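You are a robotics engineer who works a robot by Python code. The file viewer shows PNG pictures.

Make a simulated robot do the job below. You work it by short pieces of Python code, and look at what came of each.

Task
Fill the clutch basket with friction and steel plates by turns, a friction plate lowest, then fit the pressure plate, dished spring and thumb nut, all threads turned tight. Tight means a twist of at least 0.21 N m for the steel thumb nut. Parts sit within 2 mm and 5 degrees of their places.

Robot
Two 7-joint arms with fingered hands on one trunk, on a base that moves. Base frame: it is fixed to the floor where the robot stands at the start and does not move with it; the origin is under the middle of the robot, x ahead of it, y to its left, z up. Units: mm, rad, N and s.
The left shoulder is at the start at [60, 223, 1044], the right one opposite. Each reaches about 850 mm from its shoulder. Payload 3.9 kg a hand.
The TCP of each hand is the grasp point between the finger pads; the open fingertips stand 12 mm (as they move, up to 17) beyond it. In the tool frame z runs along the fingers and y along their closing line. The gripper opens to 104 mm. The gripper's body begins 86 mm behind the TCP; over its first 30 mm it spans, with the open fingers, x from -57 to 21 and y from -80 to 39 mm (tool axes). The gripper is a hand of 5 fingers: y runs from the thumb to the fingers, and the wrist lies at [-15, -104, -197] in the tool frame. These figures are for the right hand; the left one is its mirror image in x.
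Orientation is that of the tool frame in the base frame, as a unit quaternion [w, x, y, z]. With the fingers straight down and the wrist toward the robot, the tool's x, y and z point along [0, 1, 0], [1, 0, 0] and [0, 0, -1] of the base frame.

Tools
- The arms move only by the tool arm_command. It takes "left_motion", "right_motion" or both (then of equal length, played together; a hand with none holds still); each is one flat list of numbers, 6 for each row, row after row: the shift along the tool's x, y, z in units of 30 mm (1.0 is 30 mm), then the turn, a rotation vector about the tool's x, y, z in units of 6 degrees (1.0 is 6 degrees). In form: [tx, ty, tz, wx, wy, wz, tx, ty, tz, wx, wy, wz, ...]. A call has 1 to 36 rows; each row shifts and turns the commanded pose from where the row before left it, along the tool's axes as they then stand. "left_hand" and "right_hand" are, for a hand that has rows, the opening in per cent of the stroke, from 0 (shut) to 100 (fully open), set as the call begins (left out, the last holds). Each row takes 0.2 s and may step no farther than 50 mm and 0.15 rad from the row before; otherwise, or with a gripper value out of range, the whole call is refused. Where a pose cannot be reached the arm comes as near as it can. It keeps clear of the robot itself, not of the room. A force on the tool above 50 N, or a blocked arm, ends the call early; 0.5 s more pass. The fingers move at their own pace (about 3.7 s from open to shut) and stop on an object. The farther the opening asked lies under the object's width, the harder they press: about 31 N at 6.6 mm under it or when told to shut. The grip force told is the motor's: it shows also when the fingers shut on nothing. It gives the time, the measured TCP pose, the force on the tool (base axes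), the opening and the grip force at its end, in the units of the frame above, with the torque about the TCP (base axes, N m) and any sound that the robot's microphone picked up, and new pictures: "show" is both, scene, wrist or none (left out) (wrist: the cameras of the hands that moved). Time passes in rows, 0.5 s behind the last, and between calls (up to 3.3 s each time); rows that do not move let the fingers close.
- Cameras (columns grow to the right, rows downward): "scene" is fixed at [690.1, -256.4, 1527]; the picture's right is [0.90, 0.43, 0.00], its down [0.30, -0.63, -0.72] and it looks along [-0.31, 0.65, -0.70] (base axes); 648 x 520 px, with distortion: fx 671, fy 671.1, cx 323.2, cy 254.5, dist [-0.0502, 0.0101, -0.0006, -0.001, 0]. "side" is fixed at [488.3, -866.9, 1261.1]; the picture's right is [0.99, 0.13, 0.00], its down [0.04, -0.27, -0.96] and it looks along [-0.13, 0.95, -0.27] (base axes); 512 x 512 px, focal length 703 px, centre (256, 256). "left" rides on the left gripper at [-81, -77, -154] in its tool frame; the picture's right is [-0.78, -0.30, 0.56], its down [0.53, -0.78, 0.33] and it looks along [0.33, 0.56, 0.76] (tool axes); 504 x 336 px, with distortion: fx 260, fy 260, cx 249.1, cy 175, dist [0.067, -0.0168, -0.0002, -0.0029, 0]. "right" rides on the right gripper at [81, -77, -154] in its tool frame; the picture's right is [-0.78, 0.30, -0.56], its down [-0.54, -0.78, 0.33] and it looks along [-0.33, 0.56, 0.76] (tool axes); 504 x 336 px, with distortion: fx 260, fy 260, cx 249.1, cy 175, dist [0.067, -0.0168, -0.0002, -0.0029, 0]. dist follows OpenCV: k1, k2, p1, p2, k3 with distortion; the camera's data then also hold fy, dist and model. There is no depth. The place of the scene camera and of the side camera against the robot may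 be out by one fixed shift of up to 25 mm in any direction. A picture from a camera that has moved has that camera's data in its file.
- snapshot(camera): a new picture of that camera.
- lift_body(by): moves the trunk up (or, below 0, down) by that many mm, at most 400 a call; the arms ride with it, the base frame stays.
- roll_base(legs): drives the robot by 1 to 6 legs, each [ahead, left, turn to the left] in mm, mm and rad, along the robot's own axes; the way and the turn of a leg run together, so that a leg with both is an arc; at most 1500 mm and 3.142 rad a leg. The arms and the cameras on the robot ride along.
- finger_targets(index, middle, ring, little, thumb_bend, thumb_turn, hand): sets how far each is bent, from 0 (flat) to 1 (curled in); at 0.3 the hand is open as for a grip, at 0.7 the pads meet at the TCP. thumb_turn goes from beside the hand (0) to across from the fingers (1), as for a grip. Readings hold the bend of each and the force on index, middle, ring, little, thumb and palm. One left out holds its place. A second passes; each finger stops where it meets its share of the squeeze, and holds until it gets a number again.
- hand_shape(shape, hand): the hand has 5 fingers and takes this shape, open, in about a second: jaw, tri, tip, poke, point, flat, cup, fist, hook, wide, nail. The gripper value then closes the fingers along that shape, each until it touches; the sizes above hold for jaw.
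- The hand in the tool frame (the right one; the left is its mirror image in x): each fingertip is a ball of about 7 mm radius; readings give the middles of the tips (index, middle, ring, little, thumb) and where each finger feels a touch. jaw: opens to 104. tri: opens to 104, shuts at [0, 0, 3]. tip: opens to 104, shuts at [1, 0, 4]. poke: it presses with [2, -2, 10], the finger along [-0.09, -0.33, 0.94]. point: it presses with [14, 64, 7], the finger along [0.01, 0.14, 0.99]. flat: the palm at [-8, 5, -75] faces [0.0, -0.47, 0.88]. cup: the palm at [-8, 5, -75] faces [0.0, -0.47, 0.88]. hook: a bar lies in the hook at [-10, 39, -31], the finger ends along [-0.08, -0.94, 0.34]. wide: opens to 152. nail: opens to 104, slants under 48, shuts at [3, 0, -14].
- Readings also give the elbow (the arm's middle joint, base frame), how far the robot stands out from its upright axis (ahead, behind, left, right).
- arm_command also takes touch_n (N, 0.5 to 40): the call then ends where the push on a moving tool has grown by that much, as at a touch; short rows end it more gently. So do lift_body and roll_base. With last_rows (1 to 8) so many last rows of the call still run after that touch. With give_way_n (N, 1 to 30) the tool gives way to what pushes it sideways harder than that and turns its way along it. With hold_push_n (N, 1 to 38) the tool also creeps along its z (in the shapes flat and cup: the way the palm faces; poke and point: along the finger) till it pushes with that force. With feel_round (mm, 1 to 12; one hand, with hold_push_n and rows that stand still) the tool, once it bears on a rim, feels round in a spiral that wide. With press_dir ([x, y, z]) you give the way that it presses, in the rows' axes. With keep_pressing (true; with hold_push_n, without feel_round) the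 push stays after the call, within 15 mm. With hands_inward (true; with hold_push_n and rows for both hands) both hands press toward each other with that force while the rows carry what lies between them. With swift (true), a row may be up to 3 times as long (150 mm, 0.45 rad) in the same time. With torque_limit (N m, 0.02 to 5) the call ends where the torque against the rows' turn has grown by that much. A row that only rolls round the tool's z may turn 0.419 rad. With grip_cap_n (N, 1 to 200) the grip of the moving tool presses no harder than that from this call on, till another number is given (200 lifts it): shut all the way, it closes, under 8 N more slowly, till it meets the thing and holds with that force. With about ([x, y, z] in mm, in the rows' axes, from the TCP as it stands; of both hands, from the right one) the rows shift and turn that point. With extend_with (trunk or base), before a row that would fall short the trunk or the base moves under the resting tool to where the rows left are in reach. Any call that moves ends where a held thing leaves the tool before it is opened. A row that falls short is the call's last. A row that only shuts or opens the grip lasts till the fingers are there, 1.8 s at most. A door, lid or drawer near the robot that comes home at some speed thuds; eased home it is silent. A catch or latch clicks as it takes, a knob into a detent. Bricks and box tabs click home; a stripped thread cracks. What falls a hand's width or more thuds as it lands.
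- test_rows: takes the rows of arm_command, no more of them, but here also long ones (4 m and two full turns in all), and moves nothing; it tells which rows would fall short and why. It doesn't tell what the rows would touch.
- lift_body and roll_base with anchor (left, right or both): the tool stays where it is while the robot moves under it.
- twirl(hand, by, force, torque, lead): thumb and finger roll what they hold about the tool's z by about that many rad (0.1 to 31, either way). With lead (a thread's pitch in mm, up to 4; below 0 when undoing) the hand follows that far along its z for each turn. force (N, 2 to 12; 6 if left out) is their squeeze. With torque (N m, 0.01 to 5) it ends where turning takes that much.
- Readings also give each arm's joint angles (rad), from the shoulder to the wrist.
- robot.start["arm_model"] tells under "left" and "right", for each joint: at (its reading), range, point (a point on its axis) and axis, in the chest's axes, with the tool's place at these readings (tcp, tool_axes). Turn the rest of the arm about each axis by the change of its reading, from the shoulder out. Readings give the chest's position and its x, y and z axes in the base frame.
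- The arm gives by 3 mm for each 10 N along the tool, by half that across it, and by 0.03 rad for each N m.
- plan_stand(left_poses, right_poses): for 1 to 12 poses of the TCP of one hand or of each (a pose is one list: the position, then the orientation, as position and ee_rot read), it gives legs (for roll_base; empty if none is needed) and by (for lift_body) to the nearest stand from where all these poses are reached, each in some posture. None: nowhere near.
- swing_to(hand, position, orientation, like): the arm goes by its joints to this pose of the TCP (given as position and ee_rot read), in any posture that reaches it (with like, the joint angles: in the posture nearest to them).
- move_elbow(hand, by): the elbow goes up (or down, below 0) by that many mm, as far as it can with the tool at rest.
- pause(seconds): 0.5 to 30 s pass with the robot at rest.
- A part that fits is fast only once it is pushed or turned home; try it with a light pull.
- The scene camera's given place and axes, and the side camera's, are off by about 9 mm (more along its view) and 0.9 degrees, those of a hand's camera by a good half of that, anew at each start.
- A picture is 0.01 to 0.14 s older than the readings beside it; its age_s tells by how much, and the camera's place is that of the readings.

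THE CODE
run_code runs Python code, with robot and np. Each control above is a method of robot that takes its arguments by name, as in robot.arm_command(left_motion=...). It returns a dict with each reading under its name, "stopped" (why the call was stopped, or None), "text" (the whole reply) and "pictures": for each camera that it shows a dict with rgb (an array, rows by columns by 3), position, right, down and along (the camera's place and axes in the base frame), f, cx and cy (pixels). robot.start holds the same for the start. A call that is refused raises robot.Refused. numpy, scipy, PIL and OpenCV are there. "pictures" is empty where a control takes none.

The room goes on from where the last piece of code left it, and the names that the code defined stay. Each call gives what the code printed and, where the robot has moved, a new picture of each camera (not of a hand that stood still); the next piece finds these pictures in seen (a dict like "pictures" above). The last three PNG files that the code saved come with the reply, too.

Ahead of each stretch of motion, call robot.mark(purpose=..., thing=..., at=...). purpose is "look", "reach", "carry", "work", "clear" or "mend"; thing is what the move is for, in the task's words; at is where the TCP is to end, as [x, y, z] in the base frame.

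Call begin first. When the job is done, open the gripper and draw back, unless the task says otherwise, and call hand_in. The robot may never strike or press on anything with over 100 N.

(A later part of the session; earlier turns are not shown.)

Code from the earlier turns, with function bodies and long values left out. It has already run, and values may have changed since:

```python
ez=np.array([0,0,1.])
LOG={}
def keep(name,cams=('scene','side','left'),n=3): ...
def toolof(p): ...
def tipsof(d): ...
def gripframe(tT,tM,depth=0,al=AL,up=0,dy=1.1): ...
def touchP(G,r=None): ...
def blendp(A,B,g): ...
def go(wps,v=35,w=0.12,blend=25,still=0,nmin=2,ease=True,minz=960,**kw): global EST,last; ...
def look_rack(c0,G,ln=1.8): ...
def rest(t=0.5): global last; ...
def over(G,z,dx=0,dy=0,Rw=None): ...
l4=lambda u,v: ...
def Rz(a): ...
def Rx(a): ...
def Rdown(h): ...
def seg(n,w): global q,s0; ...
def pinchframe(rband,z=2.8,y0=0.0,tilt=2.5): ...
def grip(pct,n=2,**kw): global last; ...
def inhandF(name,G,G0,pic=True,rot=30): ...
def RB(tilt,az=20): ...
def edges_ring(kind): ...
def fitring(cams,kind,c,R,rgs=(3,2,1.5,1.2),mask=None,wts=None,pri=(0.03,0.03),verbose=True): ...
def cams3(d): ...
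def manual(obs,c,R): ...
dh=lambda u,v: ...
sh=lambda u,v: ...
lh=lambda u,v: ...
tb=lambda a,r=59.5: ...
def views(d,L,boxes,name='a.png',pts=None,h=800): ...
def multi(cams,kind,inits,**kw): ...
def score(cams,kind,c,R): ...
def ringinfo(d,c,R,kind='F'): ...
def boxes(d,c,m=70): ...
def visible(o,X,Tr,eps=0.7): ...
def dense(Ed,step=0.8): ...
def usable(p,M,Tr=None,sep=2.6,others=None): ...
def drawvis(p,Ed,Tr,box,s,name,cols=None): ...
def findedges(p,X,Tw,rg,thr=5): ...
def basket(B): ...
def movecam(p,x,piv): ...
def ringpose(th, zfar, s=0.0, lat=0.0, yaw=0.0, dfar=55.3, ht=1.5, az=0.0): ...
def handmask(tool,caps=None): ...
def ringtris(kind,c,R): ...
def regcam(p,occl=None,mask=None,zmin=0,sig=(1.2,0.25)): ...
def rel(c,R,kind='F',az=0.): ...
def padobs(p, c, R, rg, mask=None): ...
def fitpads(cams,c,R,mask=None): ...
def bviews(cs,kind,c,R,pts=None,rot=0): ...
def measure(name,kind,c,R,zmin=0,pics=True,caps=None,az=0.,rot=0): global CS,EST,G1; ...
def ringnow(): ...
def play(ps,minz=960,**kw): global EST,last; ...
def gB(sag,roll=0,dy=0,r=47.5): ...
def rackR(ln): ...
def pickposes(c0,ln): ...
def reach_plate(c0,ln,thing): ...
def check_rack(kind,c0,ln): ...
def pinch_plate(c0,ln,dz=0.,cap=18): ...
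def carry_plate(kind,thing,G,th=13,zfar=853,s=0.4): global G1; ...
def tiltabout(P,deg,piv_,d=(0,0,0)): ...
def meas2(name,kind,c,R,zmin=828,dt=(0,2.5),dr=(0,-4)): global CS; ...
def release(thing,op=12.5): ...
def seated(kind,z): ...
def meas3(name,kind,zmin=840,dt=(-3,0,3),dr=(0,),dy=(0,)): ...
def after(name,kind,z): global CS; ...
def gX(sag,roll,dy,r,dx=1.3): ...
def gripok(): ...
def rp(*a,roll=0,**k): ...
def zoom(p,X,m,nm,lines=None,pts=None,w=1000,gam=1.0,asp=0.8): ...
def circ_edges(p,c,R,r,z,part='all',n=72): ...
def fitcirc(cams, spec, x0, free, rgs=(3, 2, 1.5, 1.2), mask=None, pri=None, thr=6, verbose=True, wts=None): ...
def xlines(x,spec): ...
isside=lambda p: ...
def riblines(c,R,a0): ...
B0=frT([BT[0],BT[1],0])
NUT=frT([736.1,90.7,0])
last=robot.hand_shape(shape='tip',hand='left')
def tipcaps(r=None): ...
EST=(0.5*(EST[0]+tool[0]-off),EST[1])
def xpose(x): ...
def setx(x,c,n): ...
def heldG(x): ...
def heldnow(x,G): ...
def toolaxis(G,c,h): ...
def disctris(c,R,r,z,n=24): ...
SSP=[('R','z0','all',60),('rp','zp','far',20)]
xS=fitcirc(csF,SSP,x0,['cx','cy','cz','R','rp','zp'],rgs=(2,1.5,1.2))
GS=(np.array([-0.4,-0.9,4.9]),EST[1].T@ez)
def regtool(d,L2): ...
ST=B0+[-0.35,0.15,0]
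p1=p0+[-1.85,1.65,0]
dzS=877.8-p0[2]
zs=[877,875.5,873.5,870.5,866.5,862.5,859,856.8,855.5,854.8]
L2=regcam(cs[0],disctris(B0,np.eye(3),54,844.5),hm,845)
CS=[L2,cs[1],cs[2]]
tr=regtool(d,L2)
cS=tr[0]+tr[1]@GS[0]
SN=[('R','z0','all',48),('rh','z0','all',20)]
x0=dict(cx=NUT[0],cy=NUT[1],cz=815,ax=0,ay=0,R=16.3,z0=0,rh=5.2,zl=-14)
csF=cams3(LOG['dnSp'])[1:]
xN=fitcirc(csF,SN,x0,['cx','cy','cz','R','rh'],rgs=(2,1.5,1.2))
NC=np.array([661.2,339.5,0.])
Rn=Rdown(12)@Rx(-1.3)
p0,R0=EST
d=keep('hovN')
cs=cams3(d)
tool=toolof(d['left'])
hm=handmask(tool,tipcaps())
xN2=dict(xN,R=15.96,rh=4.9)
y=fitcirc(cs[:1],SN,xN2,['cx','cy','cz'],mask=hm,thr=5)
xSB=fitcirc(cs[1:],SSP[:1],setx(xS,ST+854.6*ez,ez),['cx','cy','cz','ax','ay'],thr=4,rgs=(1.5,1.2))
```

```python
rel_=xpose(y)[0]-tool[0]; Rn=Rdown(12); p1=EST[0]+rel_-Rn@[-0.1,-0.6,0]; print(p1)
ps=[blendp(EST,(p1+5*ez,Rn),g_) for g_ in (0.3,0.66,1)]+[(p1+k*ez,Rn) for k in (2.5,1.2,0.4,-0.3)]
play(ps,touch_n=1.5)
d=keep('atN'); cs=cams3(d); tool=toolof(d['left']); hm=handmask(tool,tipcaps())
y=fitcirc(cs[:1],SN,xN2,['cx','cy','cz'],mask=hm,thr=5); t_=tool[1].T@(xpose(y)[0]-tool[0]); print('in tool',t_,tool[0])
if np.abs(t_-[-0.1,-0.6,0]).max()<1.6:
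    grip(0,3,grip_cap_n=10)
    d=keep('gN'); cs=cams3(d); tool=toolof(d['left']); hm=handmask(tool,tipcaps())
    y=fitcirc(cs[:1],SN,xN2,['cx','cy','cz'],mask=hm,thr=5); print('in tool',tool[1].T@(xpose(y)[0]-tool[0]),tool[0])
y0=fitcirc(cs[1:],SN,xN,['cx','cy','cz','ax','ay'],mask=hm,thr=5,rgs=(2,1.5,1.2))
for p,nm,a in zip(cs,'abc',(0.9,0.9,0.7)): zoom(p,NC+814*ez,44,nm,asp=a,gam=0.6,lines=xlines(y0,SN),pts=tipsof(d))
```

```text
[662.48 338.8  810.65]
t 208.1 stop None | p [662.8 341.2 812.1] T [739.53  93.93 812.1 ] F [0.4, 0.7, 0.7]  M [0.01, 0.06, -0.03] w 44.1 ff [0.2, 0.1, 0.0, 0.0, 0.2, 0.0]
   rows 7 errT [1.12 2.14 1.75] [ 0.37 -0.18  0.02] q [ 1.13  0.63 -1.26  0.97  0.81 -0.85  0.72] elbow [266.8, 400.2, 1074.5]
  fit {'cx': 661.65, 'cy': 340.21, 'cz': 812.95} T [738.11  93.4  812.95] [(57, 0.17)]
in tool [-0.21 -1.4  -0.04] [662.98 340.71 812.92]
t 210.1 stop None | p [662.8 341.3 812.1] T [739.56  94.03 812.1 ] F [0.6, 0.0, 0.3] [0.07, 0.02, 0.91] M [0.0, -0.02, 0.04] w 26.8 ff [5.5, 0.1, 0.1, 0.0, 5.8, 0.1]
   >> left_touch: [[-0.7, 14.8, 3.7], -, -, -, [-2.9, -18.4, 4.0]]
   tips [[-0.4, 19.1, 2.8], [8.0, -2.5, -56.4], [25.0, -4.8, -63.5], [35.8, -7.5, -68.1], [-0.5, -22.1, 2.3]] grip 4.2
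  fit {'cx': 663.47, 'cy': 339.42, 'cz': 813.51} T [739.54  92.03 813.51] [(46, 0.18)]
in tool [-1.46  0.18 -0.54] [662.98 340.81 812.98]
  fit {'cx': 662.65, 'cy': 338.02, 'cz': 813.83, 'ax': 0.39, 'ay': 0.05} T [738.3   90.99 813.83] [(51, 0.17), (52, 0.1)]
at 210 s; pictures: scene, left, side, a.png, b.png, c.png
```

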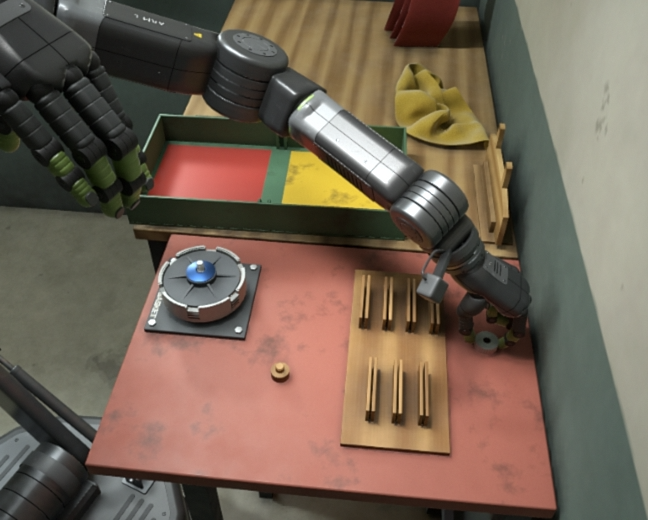

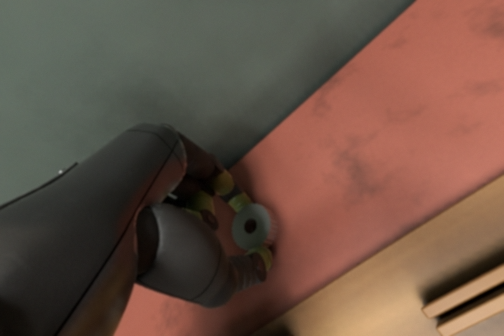

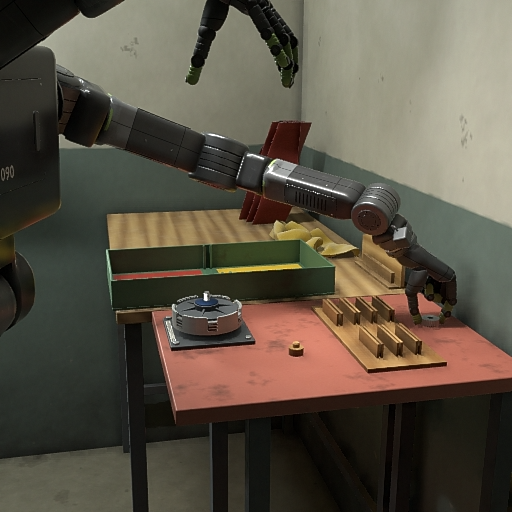

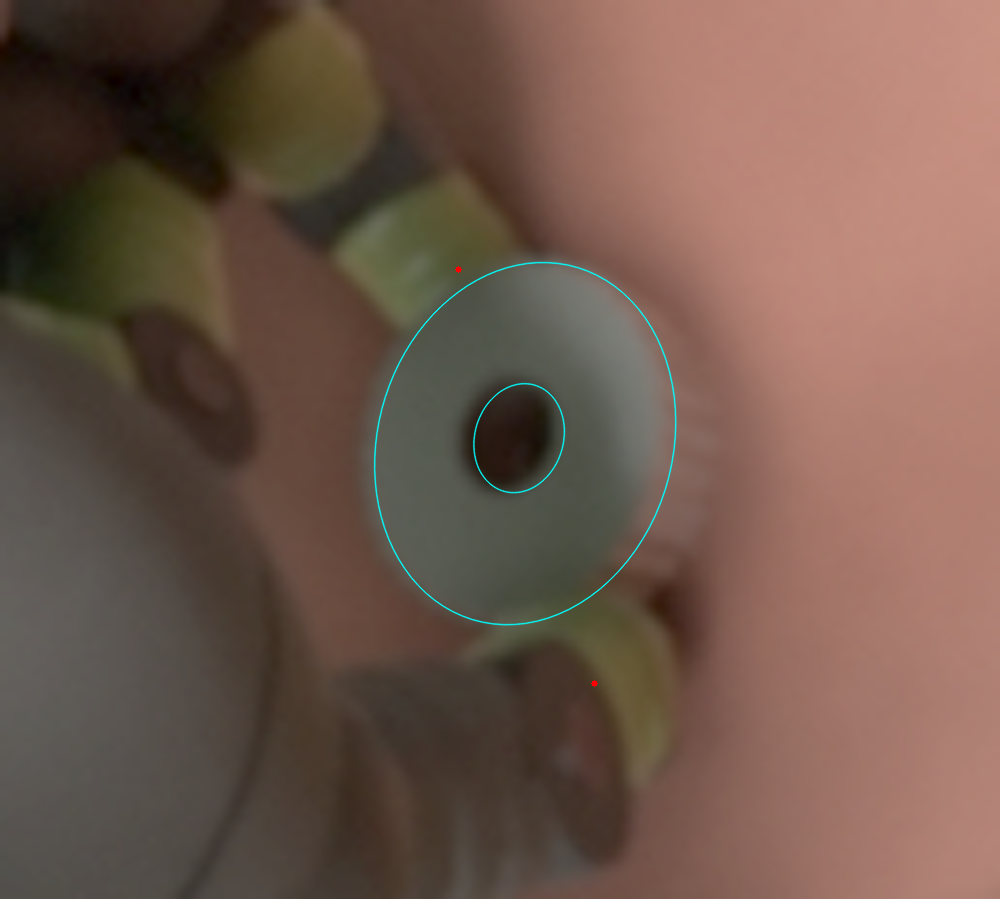

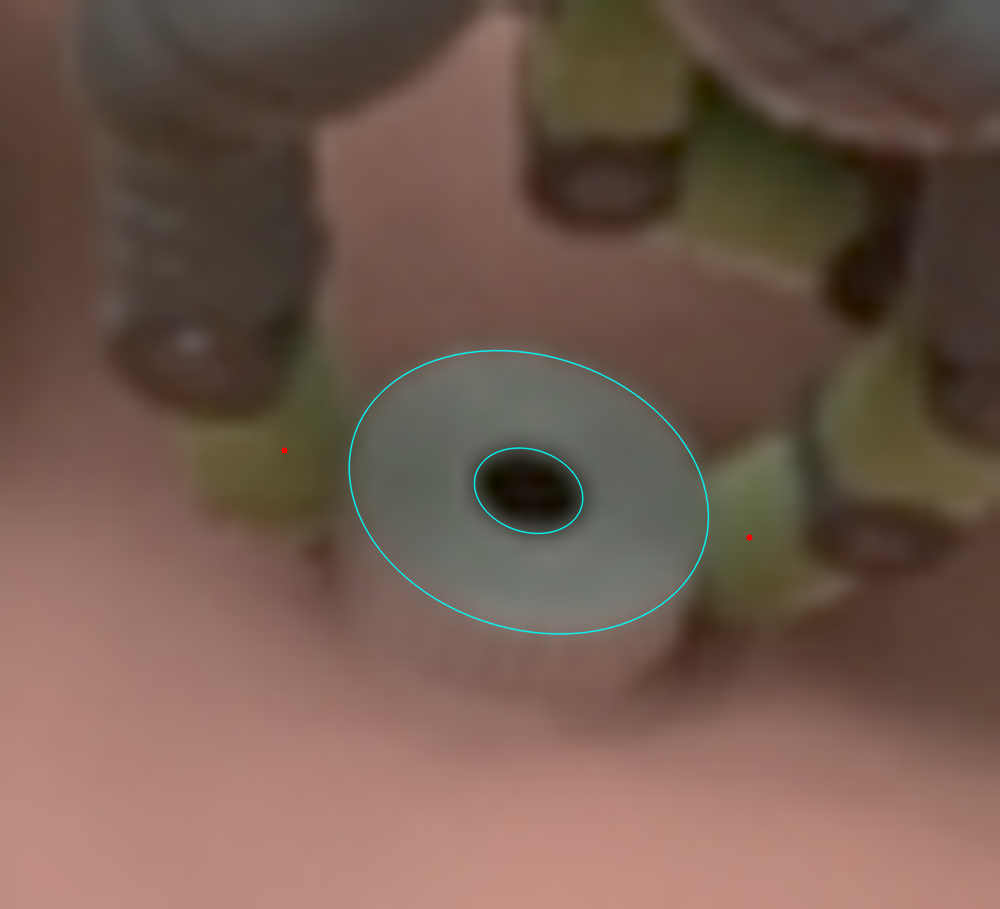

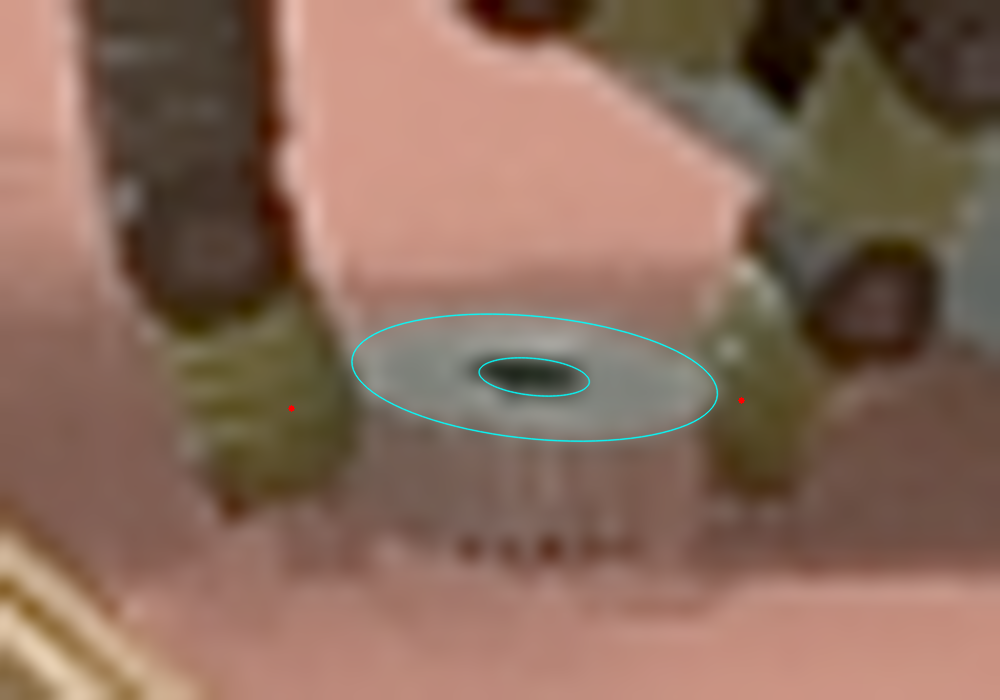

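```python
robot.mark(purpose='carry',thing='thumb nut',at=[float(ST[0]),float(ST[1]),884.])
p0,R0=EST
play([(p0+k*ez,R0) for k in (1.5,5,12)]); print(last['left_fingertips'],last['left_finger_force'])
d=keep('lN'); cs=cams3(d); tool=toolof(d['left']); hm=handmask(tool,tipcaps())
x1=dict(y0); x1['cz']+=11.5
y1=fitcirc(cs[1:],SN,x1,['cx','cy','cz','ax','ay'],mask=hm,thr=5,rgs=(3,2,1.5,1.2))
y=fitcirc(cs[:1],SN,dict(y1,R=15.96,rh=4.9),['cx','cy','cz','ax','ay'],mask=hm,thr=5); print('in tool',tool[1].T@(xpose(y)[0]-tool[0]),tool[1].T@xpose(y)[1][:,2],tool[0])
for p,nm,a in zip(cs,'abc',(0.9,0.9,0.7)): zoom(p,NC+824*ez,44,nm,asp=a,gam=0.6,lines=xlines(dict(y1,zl=-12),SN+[('R','zl')]),pts=tipsof(d))
```

```text
t 211.1 stop None | p [663.2 339.7 823.3] T [739.39  92.39 823.3 ] F [-0.4, 0.1, -1.0]  M [0.0, 0.0, 0.05] w 26.0 ff [5.1, 0.0, 0.0, 0.1, 4.8, 0.1]
   >> left_touch: [[-1.6, 15.7, 3.9], -, -, -, [-1.8, -17.0, 2.6]]
   rows 3 errT [ 0.54 -0.26  0.25] [ 0.22 -0.11  0.01] q [ 1.14  0.64 -1.25  1.    0.82 -0.88  0.72] elbow [262.9, 404.3, 1078.1]
[[-0.4, 19.1, 2.8], [8.0, -2.5, -56.4], [24.8, -5.6, -63.8], [36.7, -5.8, -68.9], [-0.5, -22.1, 2.3]] 8.3
  fit {'cx': 662.24, 'cy': 337.55, 'cz': 825.01, 'ax': 0.82, 'ay': -0.43} T [737.75  90.69 825.01] [(51, 0.16), (52, 0.18)]
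  fit {'cx': 662.91, 'cy': 338.66, 'cz': 826.43, 'ax': 1.29, 'ay': 0.85} T [738.76  91.51 826.43] [(47, 0.21)]
in tool [-2.09 -0.54 -1.31] [-0.02  0.01 -1.  ] [662.99 340.83 825.15]
at 211 s; pictures: scene, left, side, a.png, b.png, c.png
```

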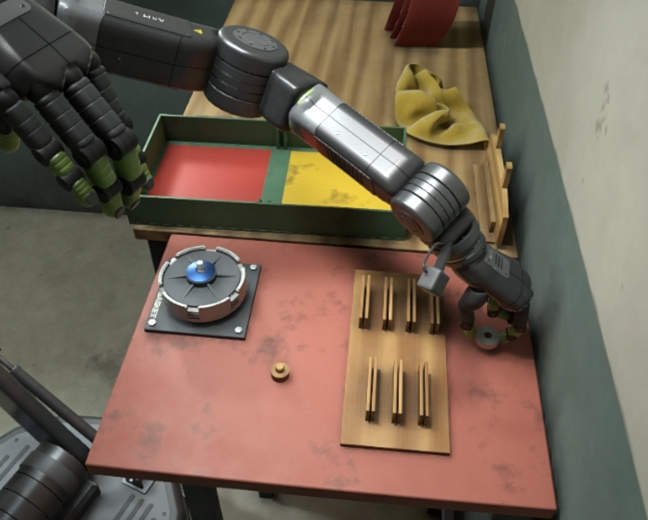

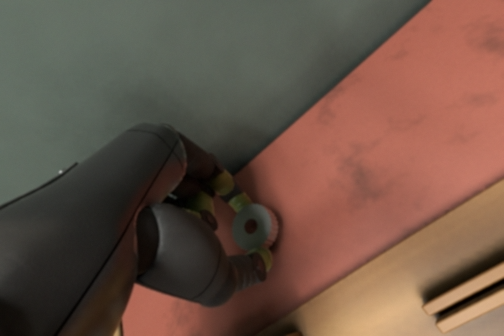

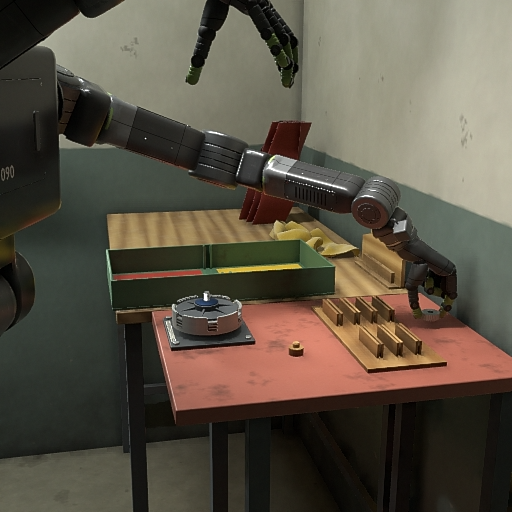

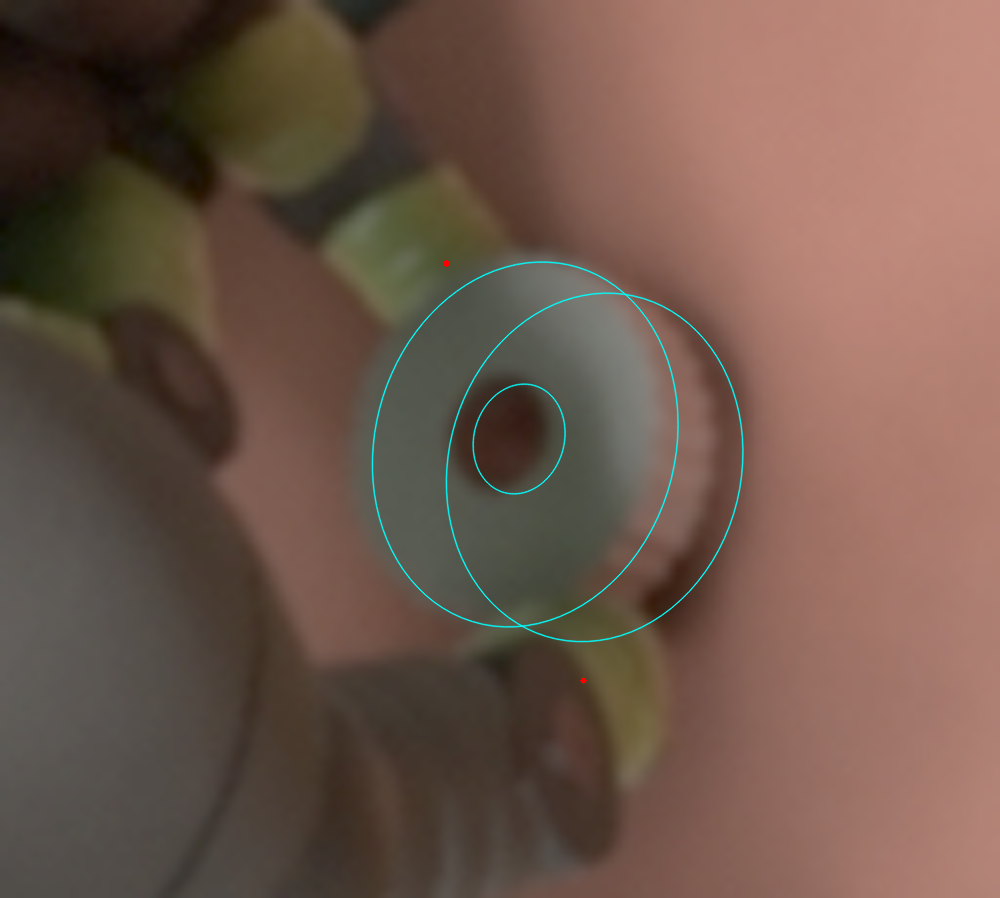

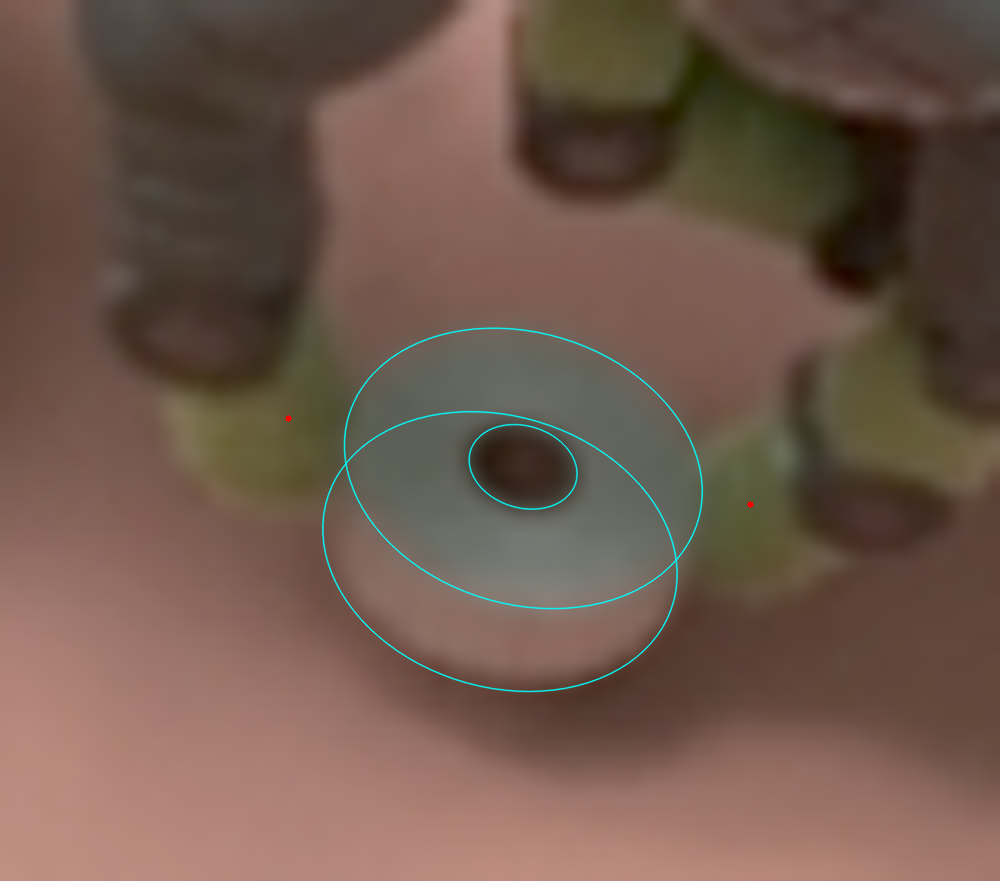

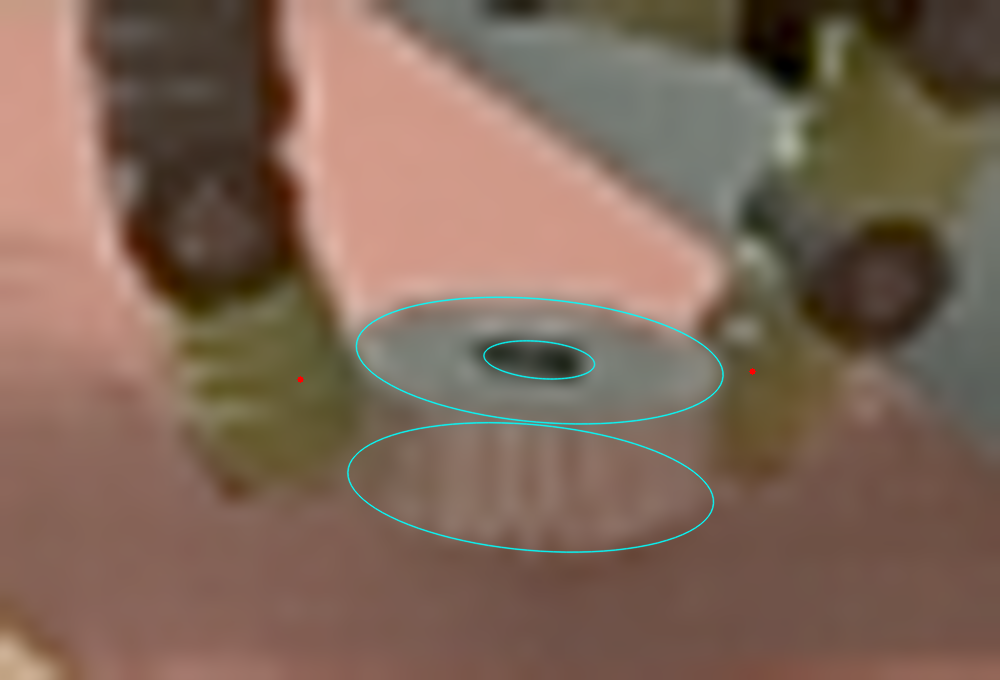

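```python
GNu=(np.array([-1.7,-0.2,-0.7]),np.array([-0.008,0.002,-1.])); BIAS=np.array([0.3,-0.6,1.3])
c0=EST[0]+EST[1]@GNu[0]
go([toolaxis(GNu,c0+[-8,-2,52],10),toolaxis(GNu,[470,292,900],-22),toolaxis(GNu,ST+BIAS+[14,3,899],-60),toolaxis(GNu,ST+BIAS+889*ez,-62)],v=32,w=0.12,blend=22)
def measN(name,ztop=None,pics=True,free=('cx','cy','cz','ax','ay')):
    global CS,d,tool,hm,tr
    d=keep(name); cs=cams3(d); tool=toolof(d['left']); hm=handmask(tool,tipcaps()); print('  tips',last['left_fingertips'][0],last['left_fingertips'][4],'grip',last['left_finger_force'])
    occ=np.r_[disctris(B0,np.eye(3),20,tool[0][2]-4),disctris(B0,np.eye(3),54,844.5)]
    L2=regcam(cs[0],occ,hm,845); CS=[L2,cs[1],cs[2]]; tr=regtool(d,L2); cN=tr[0]+tr[1]@GNu[0]; print('  tool',tr[0]-ST,'nut by G',cN-ST)
    x1=setx(dict(xN2,zl=-12),cN if ztop is None else ST+ztop*ez,ez)
    ya=fitcirc(CS[:1],SN,x1,list(free),mask=hm,thr=4,rgs=(3,2,1.5,1.2),verbose=False); print('  hand cam',xpose(ya)[0]-ST,'tilt %.1f %.1f'%(ya['ax'],ya['ay']),'in tool',tr[1].T@(xpose(ya)[0]-tr[0]))
    yb=fitcirc(CS,SN,x1,list(free),mask=hm,thr=4,rgs=(2.5,2,1.5,1.2),verbose=False); print('  all cams',xpose(yb)[0]-ST,'tilt %.1f %.1f'%(yb['ax'],yb['ay']))
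    if pics:
        for p,nm,a in zip(CS,'abc',(0.8,0.8,0.7)): zoom(p,B0+872*ez,42,nm,asp=a,gam=0.7,w=900,lines=xlines(yb,SN+([('R','zl')] if nm!='a' else [])))
    return yb
y1=measN('hovN2')
```

```text
t 215.5 stop None | p [277.8 246.1 889.9] T [345.22 136.25 889.9 ] F [-0.7, 0.2, -1.2]  M [-0.02, -0.02, 0.0] w 24.2 ff [9.4, 0.0, 0.0, 0.1, 9.0, 0.1]
   >> left_touch: [[-1.1, 14.6, 4.0], -, -, -, [-1.9, -16.5, 3.3]]
   rows 16 errT [-1.11 -1.07  0.31] [-0.36 -0.04  0.02] q [ 0.91  1.55 -1.32  2.37  1.45 -0.65 -0.34] elbow [37.4, 551.2, 1180.8] pred [  39.  551. 1185.]
  tips [-0.4, 19.1, 2.8] [-0.6, -20.3, 3.3] grip 10.1
  regcam n 61 med 0.11 shiftT [-1.29 -0.98 -1.07] [-0.03  0.07  0.12]
  tool [  1.15  -0.4  888.58] nut by G [ -0.44  -1.02 889.29]
  hand cam [ -2.89  -1.04 891.33] tilt 2.4 1.9 in tool [-3.89 -1.32 -2.73]
  all cams [ -2.35  -1.21 890.62] tilt 0.3 0.9
at 215 s; pictures: scene, left, side, a.png, b.png, c.png
```

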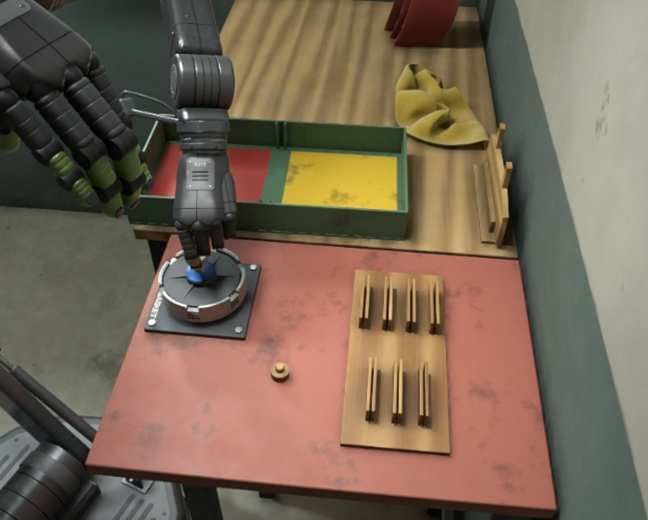

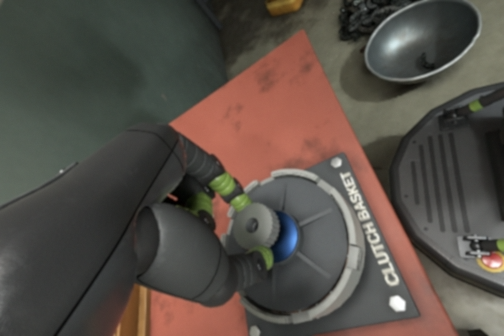

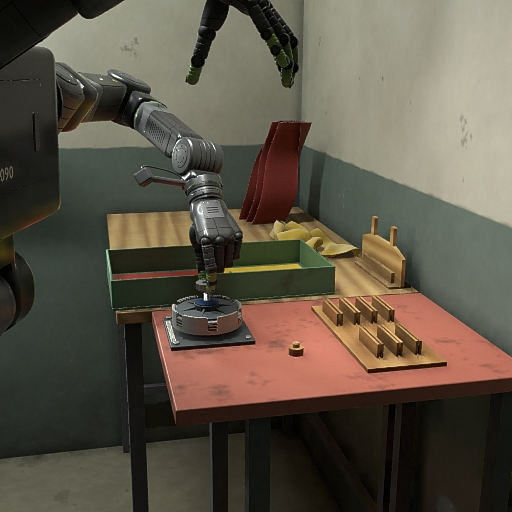

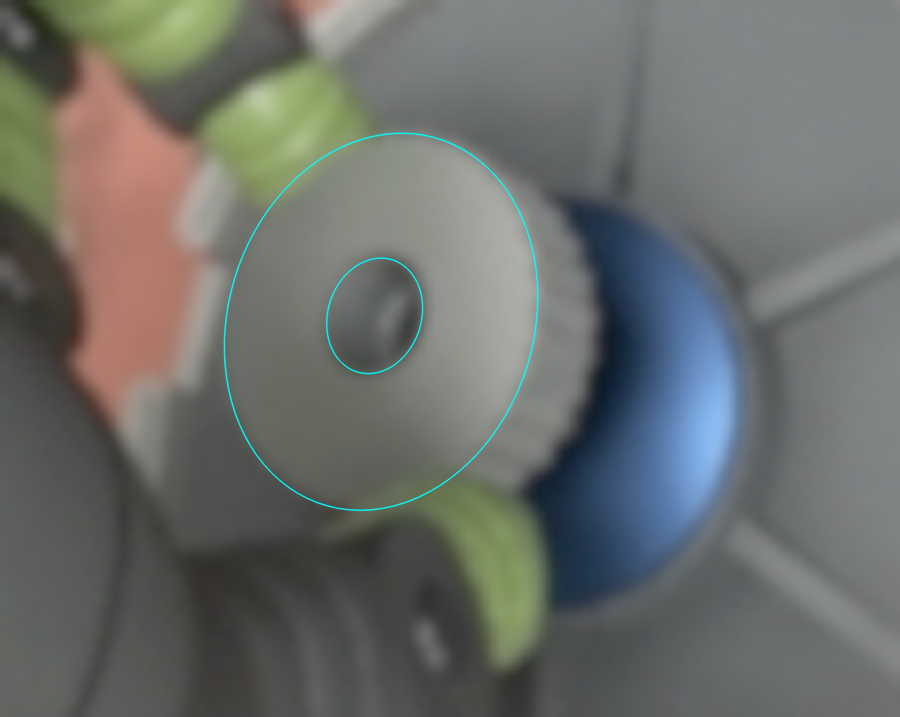

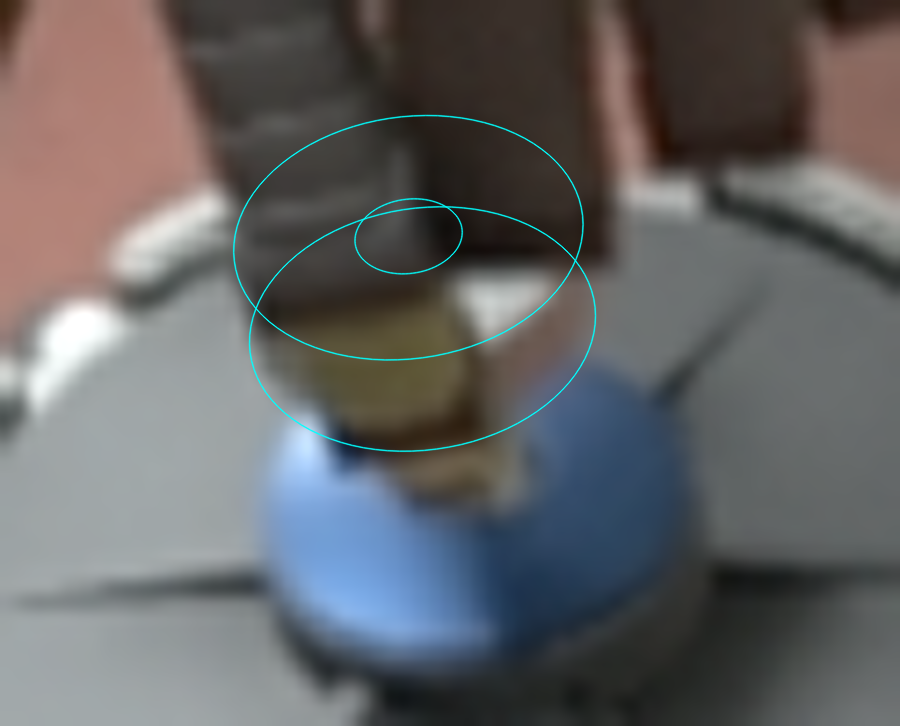

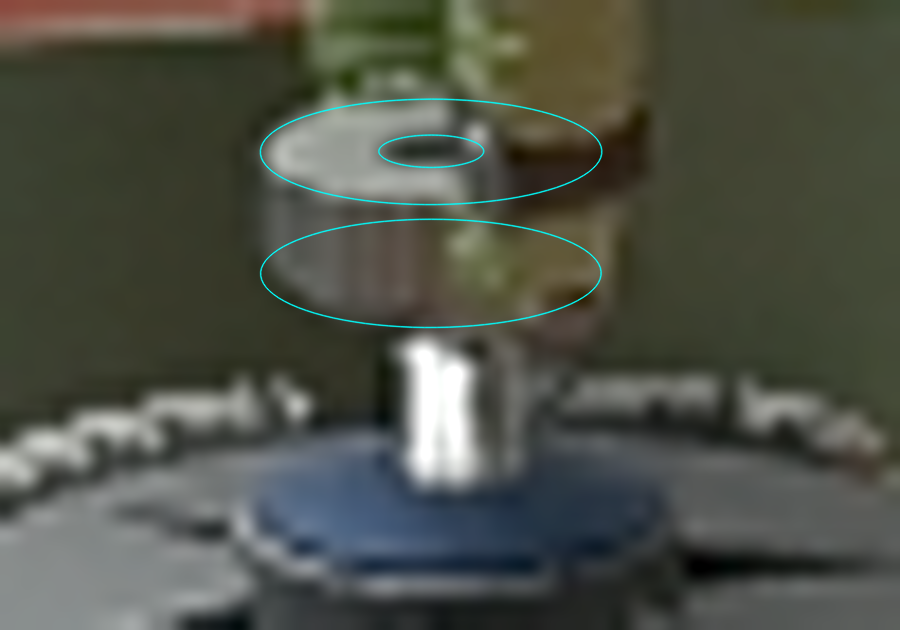

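```python
cN=xpose(y1)[0]; GNu=(tr[1].T@(cN-tr[0]),GNu[1]); print(GNu)
p0,R0=EST; p1=p0+np.r_[(ST-cN)[:2],0]+0.15*R0[:,0]; dzN=cN[2]-12-p0[2]
play([(np.r_[p1[:2],z-dzN],R0) for z in (877.3,875.3,873.8,872.6,871.5,870.5,869.5,868.5)],touch_n=2)
y1=measN('onN')
```

```text
(array([-3.49, -0.92, -2.02]), array([-0.01,  0.  , -1.  ]))
t 217.4 stop None | p [280.2 248.8 880. ] T [348.4  137.96 880.  ] F [0.9, -0.3, -0.4]  M [0.02, 0.02, -0.01] w 24.3 ff [9.5, 0.0, 0.1, 0.0, 8.9, 0.0]
   >> left_touch: [[-0.8, 14.8, 3.9], -, -, -, [-2.9, -16.1, 3.2]]
   rows 8 errT [-0.26  0.72  0.4 ] [-0.21 -0.02  0.01] q [ 0.89  1.54 -1.33  2.35  1.44 -0.64 -0.35] elbow [45.2, 549.0, 1177.2]
  tips [-0.4, 19.1, 2.8] [0.6, -21.1, 3.1] grip 9.8
  regcam n 64 med 0.09 shiftT [-1.06  0.28 -1.81] [-0.05 -0.04  0.08]
  tool [  3.23   1.19 879.02] nut by G [ -0.27   0.38 881.06]
  hand cam [  0.06   0.16 880.53] tilt 1.5 0.7 in tool [-3.29 -0.57 -1.49]
  all cams [ -0.18   0.36 880.91] tilt 0.3 0.9
at 217 s; pictures: scene, left, side, a.png, b.png, c.png
```

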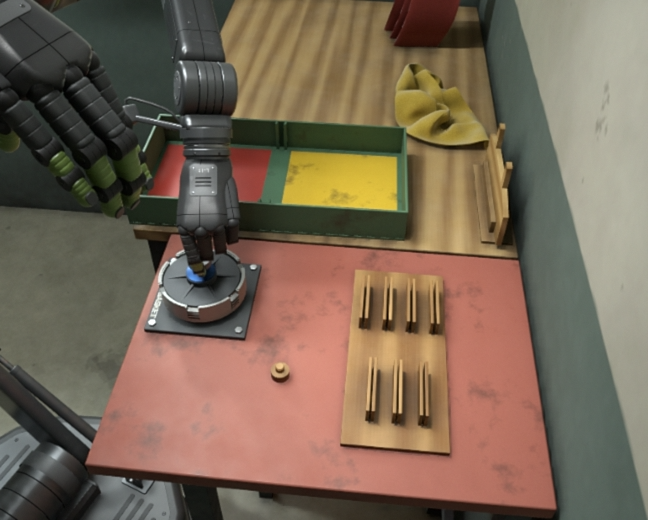

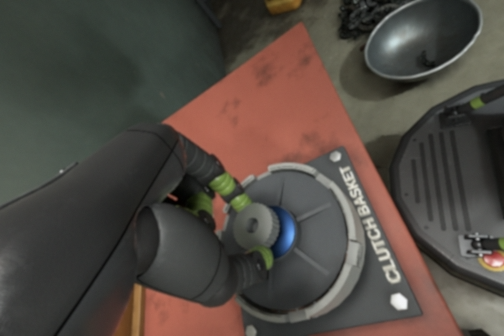

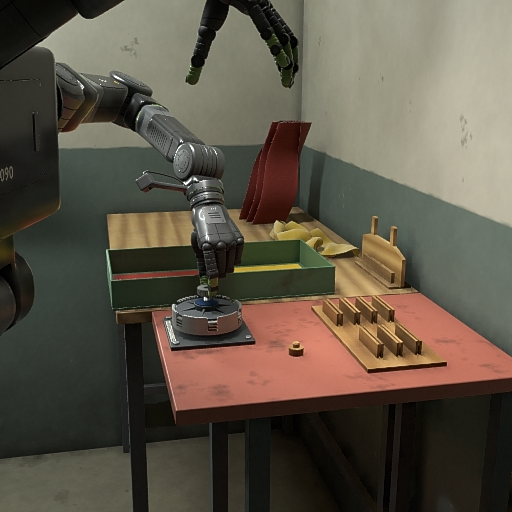

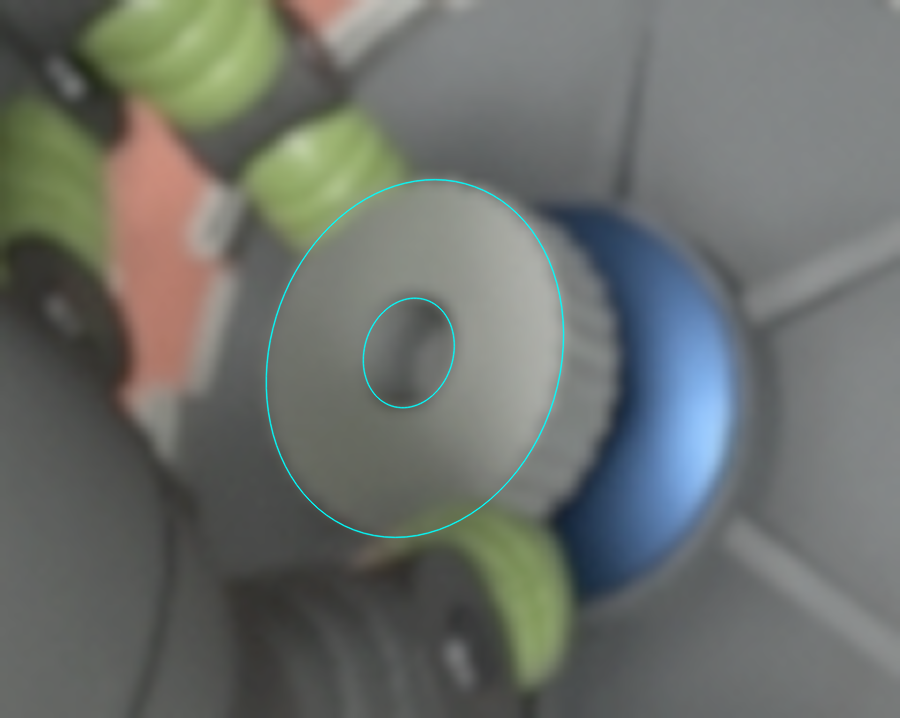

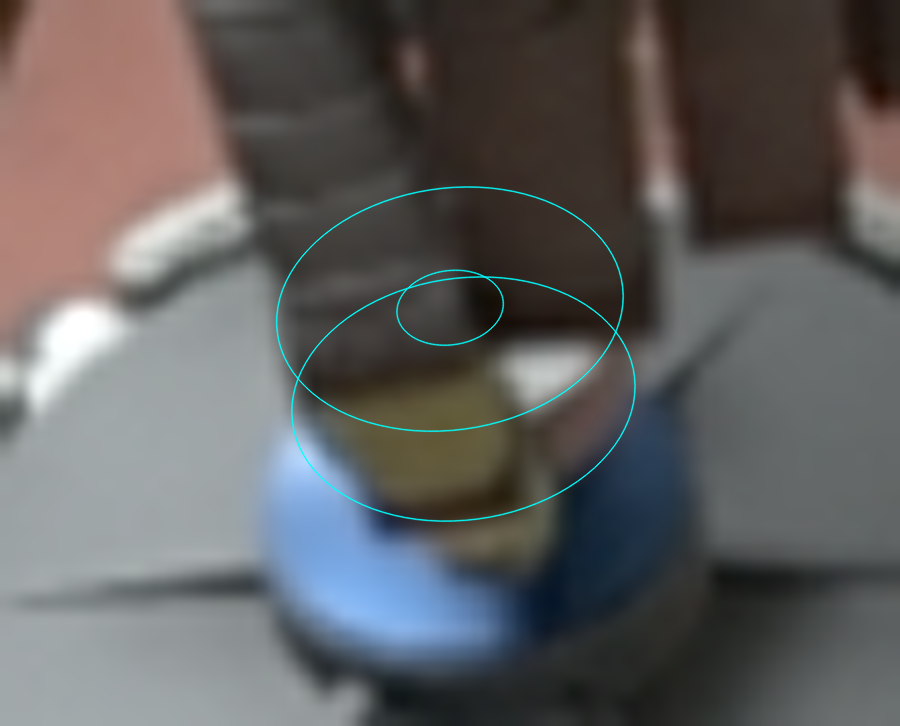

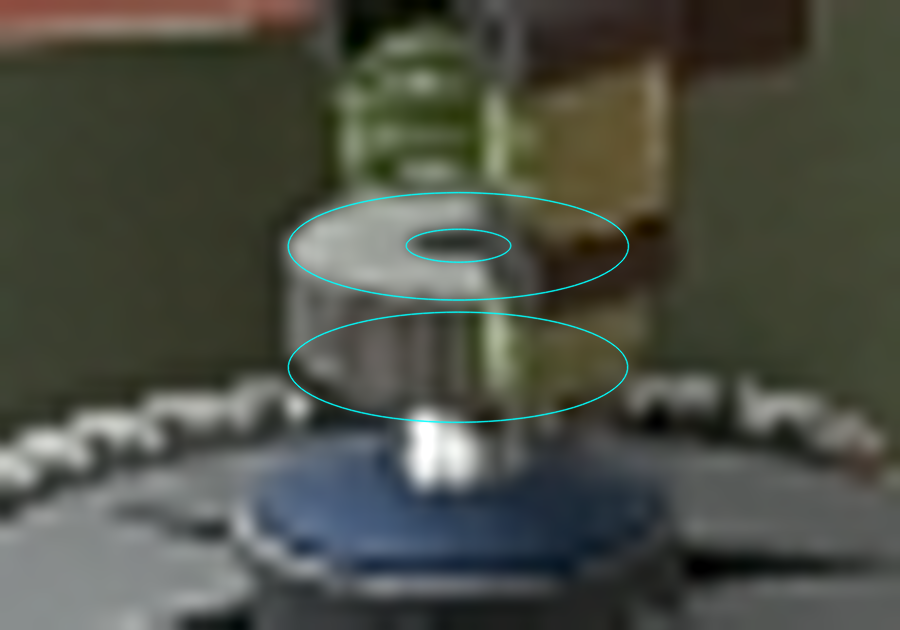

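```python
p0,R0=EST
play([(p0-k*ez,R0) for k in (1,2,3,4,5,6,7,8,9)],touch_n=2)
y1=measN('onN2')
```

```text
t 218.9 stop stopped in row 5 (left hand): the force on the tool changed by as much as was asked; the commanded pose now lies on the row's line, as far along as the tool got | p [280.  248.4 879.2] T [348.07 137.65 879.2 ] F [-0.3, -0.9, -0.3]  M [-0.03, -0.02, 0.02] w 25.2 ff [9.8, 0.0, 0.0, 0.1, 8.8, 0.0]
   >> left_touch: [[-0.9, 14.1, 3.8], -, -, -, [-2.4, -15.8, 3.1]]
   >> stopped in row 5 (left hand): the force on the tool changed by as much as was asked; the commanded pose now lies on the row's line, as far along as the tool got
   rows 9 errT [-0.48  0.12  8.44] [-0.13 -0.01  0.01] q [ 0.89  1.53 -1.33  2.35  1.43 -0.63 -0.35] elbow [43.1, 547.0, 1176.3]
  tips [-0.4, 19.1, 2.8] [0.6, -21.1, 3.1] grip 9.7
  regcam n 61 med 0.13 shiftT [-0.96  0.56 -1.59] [0.01 0.03 0.11]
  tool [  3.32   0.83 876.67] nut by G [ -0.18   0.02 878.71]
  hand cam [ -0.4    0.28 879.68] tilt 1.0 1.9 in tool [-3.58 -1.25 -2.99]
  all cams [ -0.07   0.19 879.22] tilt 0.1 1.5
at 219 s; pictures: scene, side, a.png, b.png, c.png
```

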